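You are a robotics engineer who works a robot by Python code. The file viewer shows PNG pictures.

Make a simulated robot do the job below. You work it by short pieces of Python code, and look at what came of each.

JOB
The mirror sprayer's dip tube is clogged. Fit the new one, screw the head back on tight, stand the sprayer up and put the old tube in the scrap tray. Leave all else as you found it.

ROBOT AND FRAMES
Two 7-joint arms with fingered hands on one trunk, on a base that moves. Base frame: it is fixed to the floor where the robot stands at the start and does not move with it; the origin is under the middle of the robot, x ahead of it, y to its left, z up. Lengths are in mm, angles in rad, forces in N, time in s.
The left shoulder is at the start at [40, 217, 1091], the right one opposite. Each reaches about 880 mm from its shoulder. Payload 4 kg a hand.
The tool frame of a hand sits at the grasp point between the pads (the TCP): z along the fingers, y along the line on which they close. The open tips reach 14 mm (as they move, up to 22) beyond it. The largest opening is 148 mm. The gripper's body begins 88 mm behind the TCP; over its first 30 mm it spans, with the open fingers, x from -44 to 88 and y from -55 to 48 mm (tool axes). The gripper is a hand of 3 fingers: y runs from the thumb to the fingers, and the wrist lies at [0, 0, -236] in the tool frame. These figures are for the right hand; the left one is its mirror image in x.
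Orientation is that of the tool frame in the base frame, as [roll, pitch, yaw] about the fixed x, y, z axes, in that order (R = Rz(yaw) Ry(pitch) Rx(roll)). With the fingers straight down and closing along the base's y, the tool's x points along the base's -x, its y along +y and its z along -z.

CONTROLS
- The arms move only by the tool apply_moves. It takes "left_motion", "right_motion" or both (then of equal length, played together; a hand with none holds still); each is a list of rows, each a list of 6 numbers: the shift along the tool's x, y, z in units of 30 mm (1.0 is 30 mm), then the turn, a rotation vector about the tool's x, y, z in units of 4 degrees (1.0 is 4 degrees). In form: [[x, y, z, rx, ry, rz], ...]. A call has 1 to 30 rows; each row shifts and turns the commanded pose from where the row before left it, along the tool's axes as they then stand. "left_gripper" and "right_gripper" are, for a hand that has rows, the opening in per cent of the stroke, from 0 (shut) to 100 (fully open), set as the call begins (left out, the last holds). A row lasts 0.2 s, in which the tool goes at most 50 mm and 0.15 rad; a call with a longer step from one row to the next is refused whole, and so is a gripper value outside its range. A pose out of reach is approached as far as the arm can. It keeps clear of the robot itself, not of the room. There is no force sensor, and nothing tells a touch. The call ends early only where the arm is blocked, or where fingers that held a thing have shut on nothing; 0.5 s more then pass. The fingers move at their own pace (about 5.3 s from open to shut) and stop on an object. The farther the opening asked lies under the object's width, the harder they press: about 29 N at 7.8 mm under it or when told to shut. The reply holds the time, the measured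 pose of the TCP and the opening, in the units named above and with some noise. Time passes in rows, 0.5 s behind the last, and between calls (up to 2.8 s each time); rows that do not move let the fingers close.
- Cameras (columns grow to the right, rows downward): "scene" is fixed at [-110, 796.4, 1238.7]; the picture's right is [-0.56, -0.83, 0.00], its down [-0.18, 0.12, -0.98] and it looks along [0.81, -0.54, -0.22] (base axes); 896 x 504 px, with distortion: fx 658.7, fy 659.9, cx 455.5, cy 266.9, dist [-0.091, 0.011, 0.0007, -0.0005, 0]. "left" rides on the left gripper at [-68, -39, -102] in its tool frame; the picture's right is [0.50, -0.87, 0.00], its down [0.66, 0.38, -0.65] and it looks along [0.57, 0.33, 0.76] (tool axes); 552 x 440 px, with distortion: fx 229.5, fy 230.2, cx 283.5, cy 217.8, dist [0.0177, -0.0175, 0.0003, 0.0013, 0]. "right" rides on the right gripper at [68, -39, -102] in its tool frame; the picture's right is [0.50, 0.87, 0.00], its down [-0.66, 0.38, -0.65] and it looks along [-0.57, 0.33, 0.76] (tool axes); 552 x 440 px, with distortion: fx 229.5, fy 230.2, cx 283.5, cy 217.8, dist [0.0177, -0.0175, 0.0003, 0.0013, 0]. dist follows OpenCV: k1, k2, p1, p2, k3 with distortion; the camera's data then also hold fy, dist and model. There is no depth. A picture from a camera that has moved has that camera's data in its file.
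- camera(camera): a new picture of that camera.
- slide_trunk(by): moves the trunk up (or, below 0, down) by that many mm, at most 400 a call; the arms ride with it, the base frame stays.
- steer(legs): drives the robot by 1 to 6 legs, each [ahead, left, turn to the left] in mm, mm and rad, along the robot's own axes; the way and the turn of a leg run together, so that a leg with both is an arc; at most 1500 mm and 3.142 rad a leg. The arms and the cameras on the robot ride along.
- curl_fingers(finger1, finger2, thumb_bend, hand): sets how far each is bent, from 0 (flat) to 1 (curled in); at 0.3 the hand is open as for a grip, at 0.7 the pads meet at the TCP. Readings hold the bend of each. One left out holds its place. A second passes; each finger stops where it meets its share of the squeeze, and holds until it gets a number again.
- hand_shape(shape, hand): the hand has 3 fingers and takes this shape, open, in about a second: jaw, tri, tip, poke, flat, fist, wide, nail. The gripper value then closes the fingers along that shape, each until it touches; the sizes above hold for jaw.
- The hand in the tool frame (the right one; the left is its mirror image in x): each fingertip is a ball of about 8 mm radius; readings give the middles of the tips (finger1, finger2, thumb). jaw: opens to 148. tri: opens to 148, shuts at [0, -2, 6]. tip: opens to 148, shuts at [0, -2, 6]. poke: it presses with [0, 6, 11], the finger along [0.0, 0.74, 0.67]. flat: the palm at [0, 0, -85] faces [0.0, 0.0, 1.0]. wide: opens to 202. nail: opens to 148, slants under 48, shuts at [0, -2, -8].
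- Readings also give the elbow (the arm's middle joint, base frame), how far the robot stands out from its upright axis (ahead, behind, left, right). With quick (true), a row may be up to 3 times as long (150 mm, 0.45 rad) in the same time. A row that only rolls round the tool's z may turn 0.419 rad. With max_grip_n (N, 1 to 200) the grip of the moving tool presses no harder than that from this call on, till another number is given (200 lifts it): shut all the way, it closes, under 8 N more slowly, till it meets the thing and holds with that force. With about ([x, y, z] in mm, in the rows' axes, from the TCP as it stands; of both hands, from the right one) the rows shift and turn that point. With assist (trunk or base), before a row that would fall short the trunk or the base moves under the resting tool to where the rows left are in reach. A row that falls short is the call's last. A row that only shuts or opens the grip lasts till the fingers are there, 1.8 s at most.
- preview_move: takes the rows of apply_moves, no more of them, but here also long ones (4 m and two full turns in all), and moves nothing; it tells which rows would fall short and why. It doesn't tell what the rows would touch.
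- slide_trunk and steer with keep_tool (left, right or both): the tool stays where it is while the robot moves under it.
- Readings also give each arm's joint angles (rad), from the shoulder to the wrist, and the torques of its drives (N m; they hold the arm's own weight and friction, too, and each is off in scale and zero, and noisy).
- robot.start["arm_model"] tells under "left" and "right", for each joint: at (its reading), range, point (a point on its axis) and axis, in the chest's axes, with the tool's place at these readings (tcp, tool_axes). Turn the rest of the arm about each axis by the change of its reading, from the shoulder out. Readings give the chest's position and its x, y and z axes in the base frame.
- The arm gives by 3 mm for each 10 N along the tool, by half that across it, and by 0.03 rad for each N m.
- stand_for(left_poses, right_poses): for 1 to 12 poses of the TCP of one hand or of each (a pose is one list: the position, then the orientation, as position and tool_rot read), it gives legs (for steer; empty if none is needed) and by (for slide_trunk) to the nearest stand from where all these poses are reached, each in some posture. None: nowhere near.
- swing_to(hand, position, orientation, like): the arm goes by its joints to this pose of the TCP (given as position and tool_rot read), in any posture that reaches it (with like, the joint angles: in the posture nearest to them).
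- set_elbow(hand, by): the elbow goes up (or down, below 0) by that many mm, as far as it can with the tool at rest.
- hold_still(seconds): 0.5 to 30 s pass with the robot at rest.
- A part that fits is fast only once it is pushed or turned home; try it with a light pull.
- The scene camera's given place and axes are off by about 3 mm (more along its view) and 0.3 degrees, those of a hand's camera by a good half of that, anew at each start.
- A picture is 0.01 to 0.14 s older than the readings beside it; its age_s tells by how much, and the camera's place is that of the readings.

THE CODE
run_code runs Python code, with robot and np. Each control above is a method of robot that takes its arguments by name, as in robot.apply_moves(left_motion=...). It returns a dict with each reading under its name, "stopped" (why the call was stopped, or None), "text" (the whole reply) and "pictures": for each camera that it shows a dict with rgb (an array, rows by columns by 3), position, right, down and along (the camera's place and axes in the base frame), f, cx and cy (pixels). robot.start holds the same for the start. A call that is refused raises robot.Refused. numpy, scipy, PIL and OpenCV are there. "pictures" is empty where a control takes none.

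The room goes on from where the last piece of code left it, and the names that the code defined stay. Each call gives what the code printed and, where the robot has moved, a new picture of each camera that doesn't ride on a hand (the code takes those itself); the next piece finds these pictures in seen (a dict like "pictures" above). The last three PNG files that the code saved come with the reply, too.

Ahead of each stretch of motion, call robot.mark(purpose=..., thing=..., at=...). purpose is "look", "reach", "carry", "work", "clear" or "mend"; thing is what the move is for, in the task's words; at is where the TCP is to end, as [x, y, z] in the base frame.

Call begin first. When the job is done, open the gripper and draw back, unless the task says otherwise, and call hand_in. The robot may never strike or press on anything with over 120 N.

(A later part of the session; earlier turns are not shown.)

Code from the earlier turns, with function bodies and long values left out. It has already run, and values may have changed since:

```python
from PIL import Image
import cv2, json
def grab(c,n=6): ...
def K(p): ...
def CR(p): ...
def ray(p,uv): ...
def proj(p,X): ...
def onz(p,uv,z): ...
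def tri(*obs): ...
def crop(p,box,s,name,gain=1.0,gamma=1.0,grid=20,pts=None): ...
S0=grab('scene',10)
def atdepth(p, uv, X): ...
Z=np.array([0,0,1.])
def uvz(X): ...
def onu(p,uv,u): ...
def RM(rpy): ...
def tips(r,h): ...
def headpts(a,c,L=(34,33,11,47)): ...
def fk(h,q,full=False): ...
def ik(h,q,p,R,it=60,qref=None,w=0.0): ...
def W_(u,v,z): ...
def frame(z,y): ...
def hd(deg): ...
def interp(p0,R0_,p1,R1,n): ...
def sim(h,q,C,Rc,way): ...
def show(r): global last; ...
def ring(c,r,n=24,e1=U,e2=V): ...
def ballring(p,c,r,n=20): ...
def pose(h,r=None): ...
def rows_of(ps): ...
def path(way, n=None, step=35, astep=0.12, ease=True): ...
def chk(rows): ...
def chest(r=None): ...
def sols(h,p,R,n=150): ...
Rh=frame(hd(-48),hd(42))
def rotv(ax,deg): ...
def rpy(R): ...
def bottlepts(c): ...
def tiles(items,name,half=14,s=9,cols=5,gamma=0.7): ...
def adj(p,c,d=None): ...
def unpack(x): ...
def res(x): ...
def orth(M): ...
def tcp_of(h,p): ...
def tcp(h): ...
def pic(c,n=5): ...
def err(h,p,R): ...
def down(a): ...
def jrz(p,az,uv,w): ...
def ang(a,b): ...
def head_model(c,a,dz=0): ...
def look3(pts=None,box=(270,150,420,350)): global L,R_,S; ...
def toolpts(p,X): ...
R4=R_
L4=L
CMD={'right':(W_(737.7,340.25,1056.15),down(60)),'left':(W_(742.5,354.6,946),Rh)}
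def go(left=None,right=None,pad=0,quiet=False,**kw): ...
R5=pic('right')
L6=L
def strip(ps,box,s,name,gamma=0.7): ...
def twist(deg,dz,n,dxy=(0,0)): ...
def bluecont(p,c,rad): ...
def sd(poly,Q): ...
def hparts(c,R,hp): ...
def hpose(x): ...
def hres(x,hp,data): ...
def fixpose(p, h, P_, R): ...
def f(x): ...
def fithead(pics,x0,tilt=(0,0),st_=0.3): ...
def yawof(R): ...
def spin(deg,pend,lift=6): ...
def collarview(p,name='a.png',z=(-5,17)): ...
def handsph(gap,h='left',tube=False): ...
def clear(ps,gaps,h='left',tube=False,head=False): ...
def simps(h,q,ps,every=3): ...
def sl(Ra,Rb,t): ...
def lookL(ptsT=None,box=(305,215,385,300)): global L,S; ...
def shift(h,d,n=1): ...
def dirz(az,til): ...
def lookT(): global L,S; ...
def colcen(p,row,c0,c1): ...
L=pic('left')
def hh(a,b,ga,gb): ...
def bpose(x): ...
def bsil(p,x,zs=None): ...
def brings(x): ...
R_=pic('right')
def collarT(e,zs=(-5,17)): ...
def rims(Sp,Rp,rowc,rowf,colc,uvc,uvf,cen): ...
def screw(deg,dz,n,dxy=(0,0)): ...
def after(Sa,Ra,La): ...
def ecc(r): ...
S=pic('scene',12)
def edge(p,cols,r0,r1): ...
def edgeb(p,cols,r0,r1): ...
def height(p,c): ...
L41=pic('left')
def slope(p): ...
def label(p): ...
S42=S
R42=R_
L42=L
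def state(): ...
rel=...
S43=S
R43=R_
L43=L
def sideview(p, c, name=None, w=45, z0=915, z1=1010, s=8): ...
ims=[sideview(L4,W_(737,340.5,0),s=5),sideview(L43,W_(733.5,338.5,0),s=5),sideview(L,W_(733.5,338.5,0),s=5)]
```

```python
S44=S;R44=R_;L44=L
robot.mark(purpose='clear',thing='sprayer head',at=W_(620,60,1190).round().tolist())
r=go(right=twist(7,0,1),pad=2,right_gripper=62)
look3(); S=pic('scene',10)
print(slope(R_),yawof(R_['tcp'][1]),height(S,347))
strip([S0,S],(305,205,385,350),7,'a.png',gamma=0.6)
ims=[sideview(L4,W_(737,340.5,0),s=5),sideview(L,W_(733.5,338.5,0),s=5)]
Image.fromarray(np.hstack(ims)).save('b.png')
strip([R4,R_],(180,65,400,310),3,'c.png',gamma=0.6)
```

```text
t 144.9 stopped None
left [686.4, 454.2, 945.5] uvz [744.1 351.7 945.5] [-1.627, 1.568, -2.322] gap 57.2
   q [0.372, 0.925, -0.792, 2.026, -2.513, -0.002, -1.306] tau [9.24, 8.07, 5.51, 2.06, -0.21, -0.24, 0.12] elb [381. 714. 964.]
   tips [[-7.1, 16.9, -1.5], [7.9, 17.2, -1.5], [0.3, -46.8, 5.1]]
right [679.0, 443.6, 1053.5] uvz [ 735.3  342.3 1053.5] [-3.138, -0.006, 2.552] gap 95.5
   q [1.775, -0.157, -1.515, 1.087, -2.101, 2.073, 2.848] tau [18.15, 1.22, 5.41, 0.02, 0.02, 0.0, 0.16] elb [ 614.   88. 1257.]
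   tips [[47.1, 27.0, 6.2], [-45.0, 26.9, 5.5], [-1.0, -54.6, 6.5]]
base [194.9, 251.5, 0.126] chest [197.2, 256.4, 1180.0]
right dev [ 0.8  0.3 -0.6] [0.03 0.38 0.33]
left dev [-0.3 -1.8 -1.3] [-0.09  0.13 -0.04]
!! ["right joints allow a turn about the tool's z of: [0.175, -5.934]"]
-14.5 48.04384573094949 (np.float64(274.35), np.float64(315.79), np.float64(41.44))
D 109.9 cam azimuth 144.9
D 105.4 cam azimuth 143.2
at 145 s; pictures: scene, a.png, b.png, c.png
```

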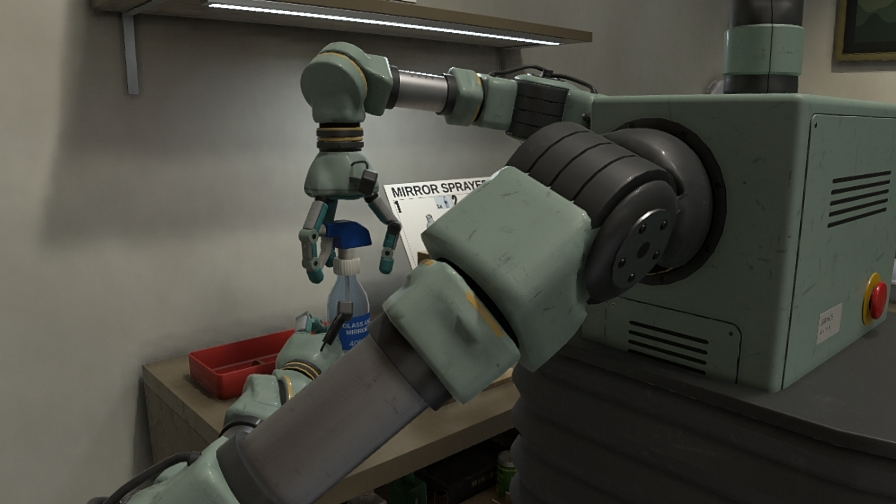

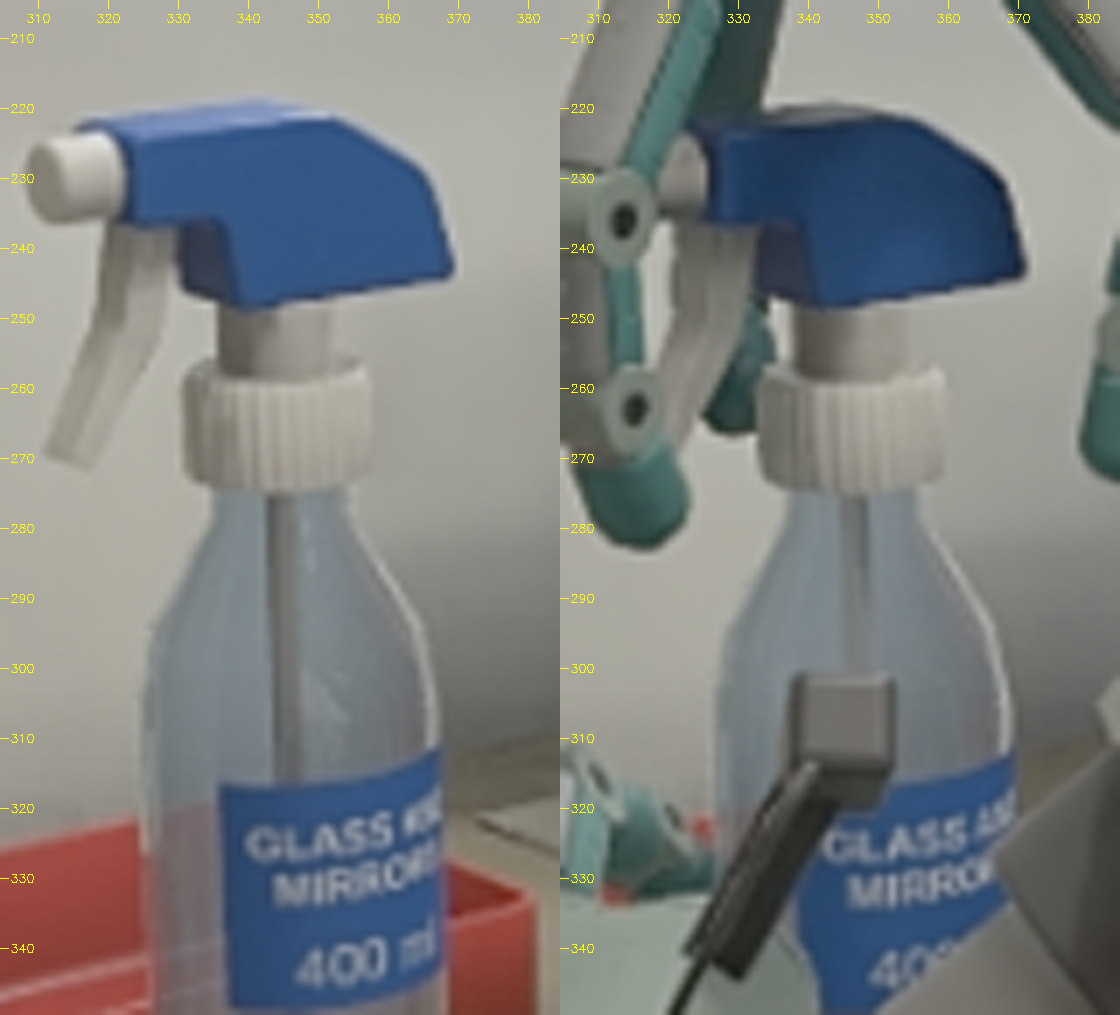

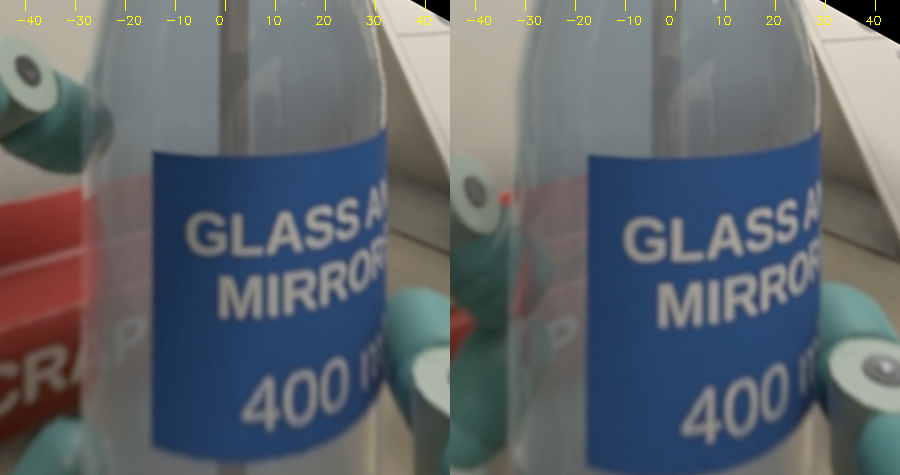

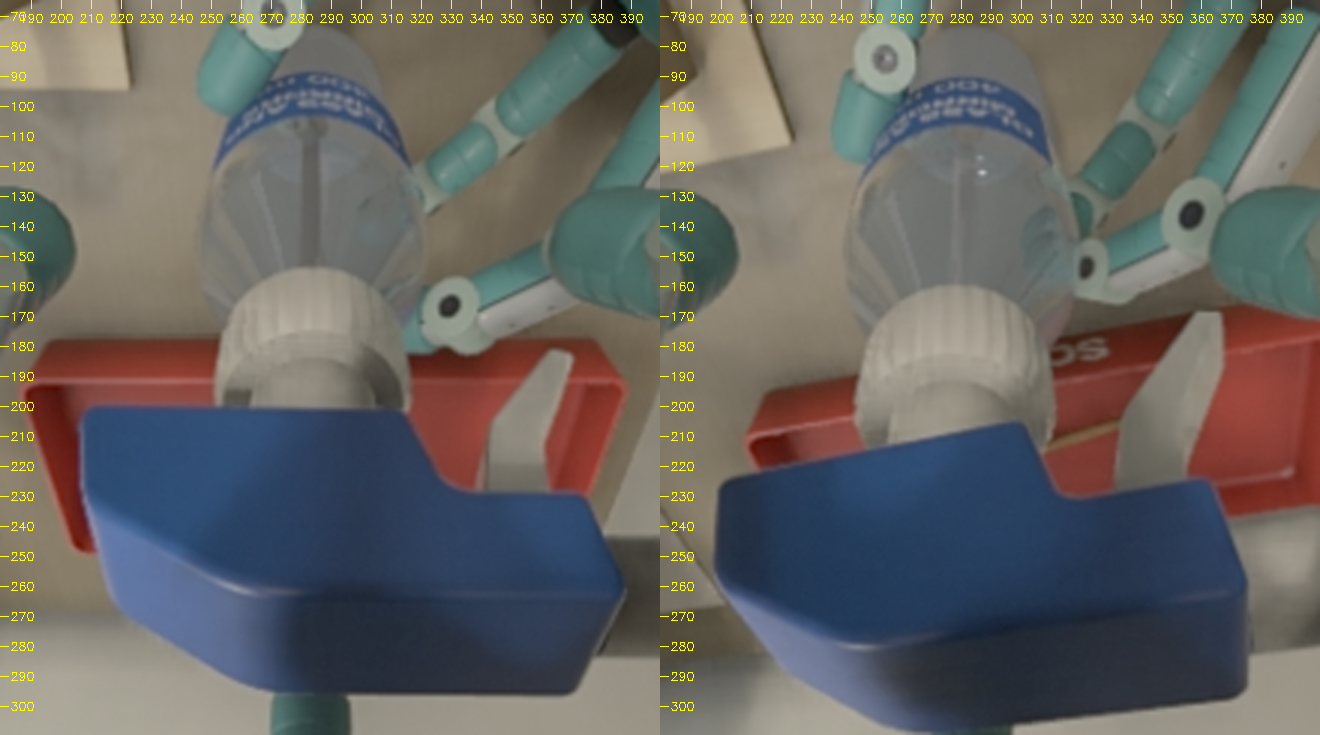

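```python
p0,Rr=CMD['right']; pl0=CMD['left'][0]
pr=[CMD['right']]*3+path([CMD['right'],(p0+Z*85,Rr),(W_(690,250,1175),sl(Rr,down(90),0.35)),(W_(600,80,1190),down(90))],step=36)[1:]
pl=[CMD['left']]*7+path([CMD['left'],(pl0-60*Rh[:,2]+4*Rh[:,1]+Z*6,Rh),(pl0-125*Rh[:,2]+25*Rh[:,1]+Z*30,rotv(hd(42),5)@Rh)],n=len(pr)-7)[1:]
print(chk(rows_of(pr)),chk(rows_of(pl)),clear(pl[6:],120,head=True),clear(pr[3:],140,'right',head=True))
pv=robot.preview_move(left_motion=rows_of(pl),right_motion=rows_of(pr)); print(pv['text'])
if pv['text'].startswith('every row'):
    robot.mark(purpose='clear',thing='mirror sprayer',at=pr[-1][0].round().tolist())
    r=go(left=pl,right=pr,left_gripper=85,right_gripper=100)
look3(box=(170,200,530,420))
crop(S,(170,200,530,420),3.5,'a.png',gamma=0.7,grid=20)
```

```text
(15, np.float64(42.3), np.float64(0.084)) (15, np.float64(18.0), np.float64(0.021)) {'table': (12, 0), 'stand': (48, 0), 'standbase': (75, 0), 'trayF': (58, 0), 'bottle': (10, 0), 'head': (25, 0)} {'stand': (28, 0), 'newtube': (47, 0), 'shelf': (49, 2), 'bottle': (52, 0), 'head': (4, 0)}
every row is in reach
left fingertips at the last pose, as now bent (base frame): [[618.0, 567.0, 983.0], [617.0, 568.0, 968.0], [581.0, 514.0, 975.0]]
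right fingertips at the last pose, as now bent (base frame): [[533.0, 185.0, 1183.0], [625.0, 198.0, 1183.0], [591.0, 111.0, 1183.0]]
t 150.1 stopped None
left [607.7, 555.8, 976.0] uvz [680.7 463.5 976. ] [-3.14, 1.487, 2.449] gap 126.1
   q [0.152, 1.381, -0.681, 2.154, -2.332, -0.284, -1.154] tau [6.88, 13.77, 6.76, 1.54, 0.02, -0.51, 0.12] elb [ 313.  794. 1098.]
   tips [[-61.6, 36.5, 5.3], [62.3, 36.1, 6.1], [-0.2, -70.6, 4.4]]
right [580.3, 165.3, 1189.2] uvz [ 597.9   80.9 1189.2] [3.137, -0.003, -2.997] gap 147.2
   q [2.084, 0.606, -1.388, 1.951, -1.824, 2.297, 2.18] tau [14.5, -2.74, 4.66, -2.55, -0.04, 0.03, 0.16] elb [ 535. -182. 1341.]
   tips [[70.8, 40.9, 5.4], [-71.1, 41.0, 6.0], [-0.3, -83.0, 6.0]]
base [194.8, 251.5, 0.126] chest [198.1, 255.6, 1178.4]
right dev [-2.2  0.5 -1.6] [0.26 0.14 0.08]
left dev [ 1.  -1.  -1.1] [-0.16 -0.08 -0.01]
!! ["left joints allow a turn about the tool's z of: [2.269, -4.363]", "right joints allow a turn about the tool's z of: [0.873, -5.061]"]
at 150 s; pictures: scene, b.png, c.png, a.png
```

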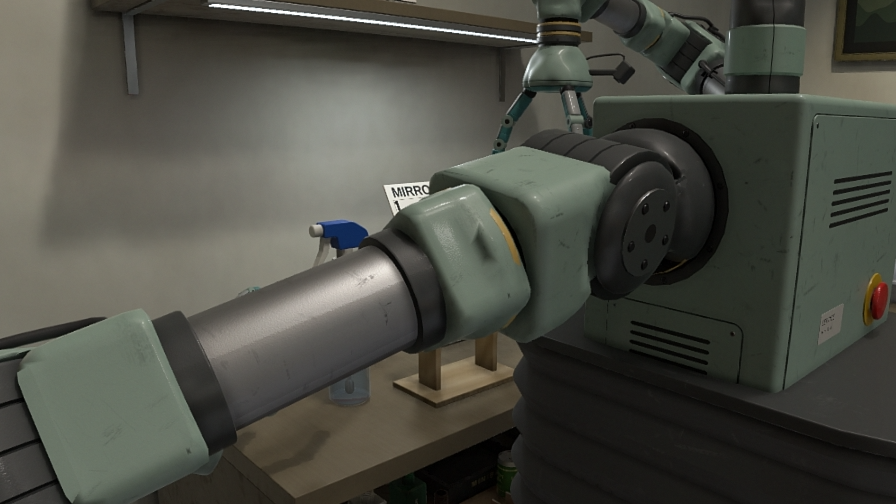

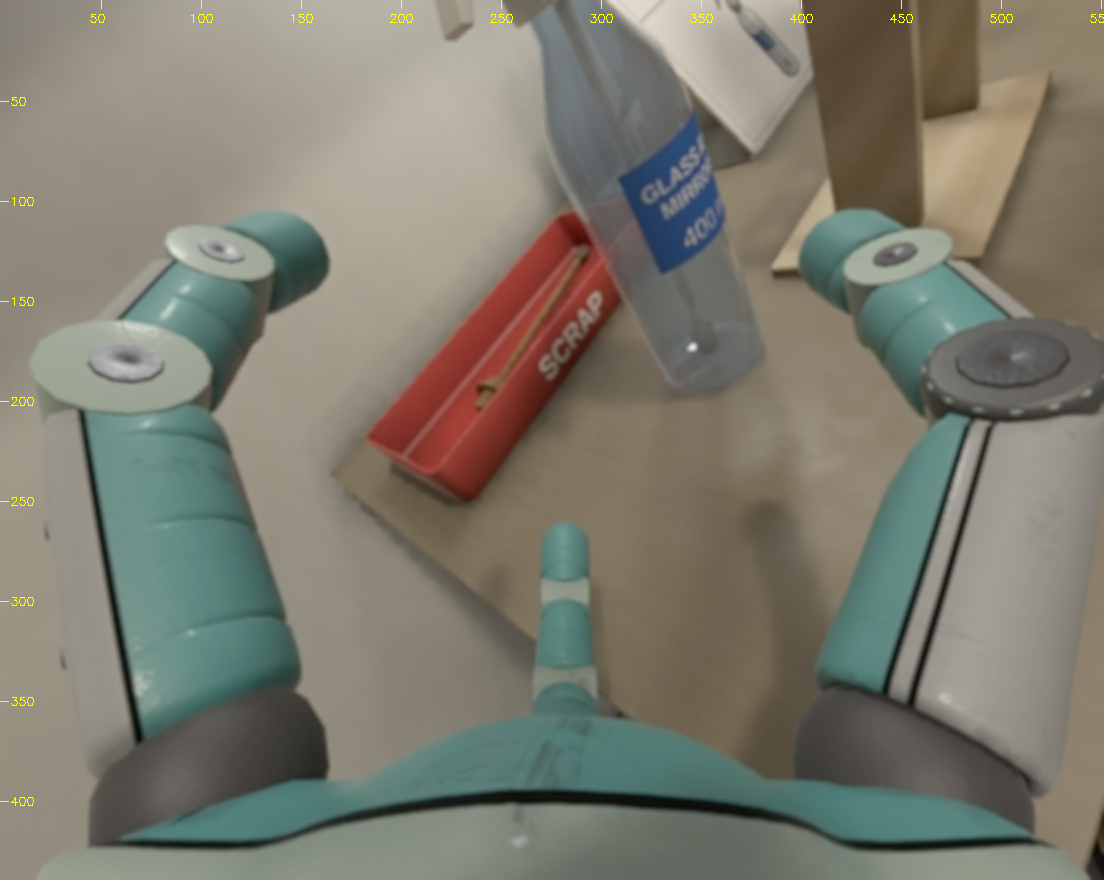

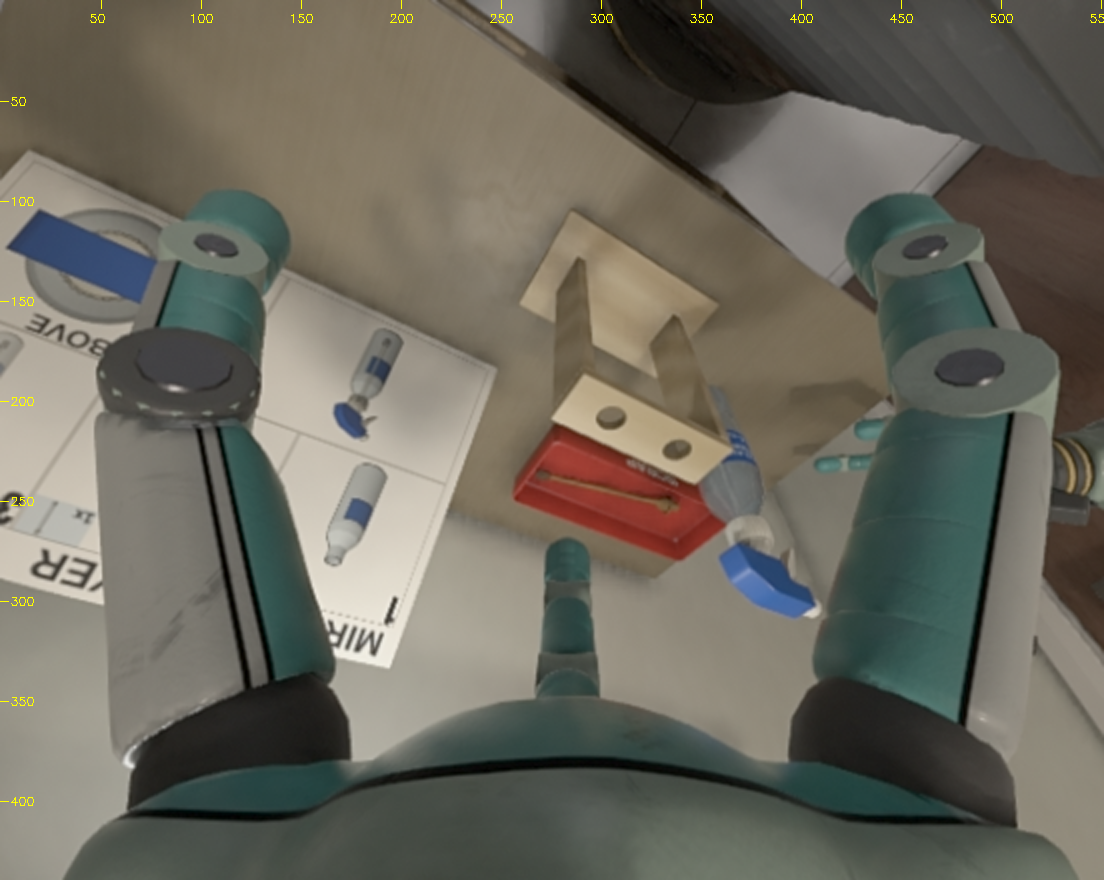

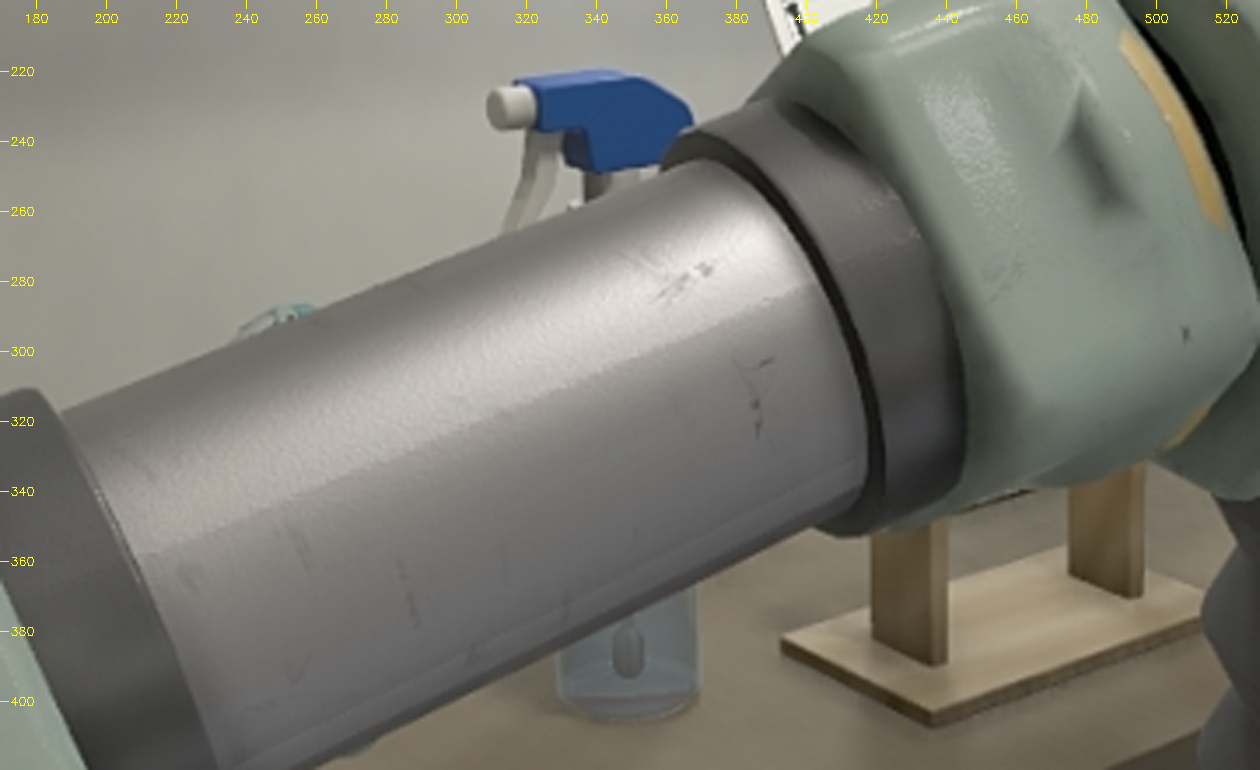

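Request:
hand_in()

```text
Handed in.
```

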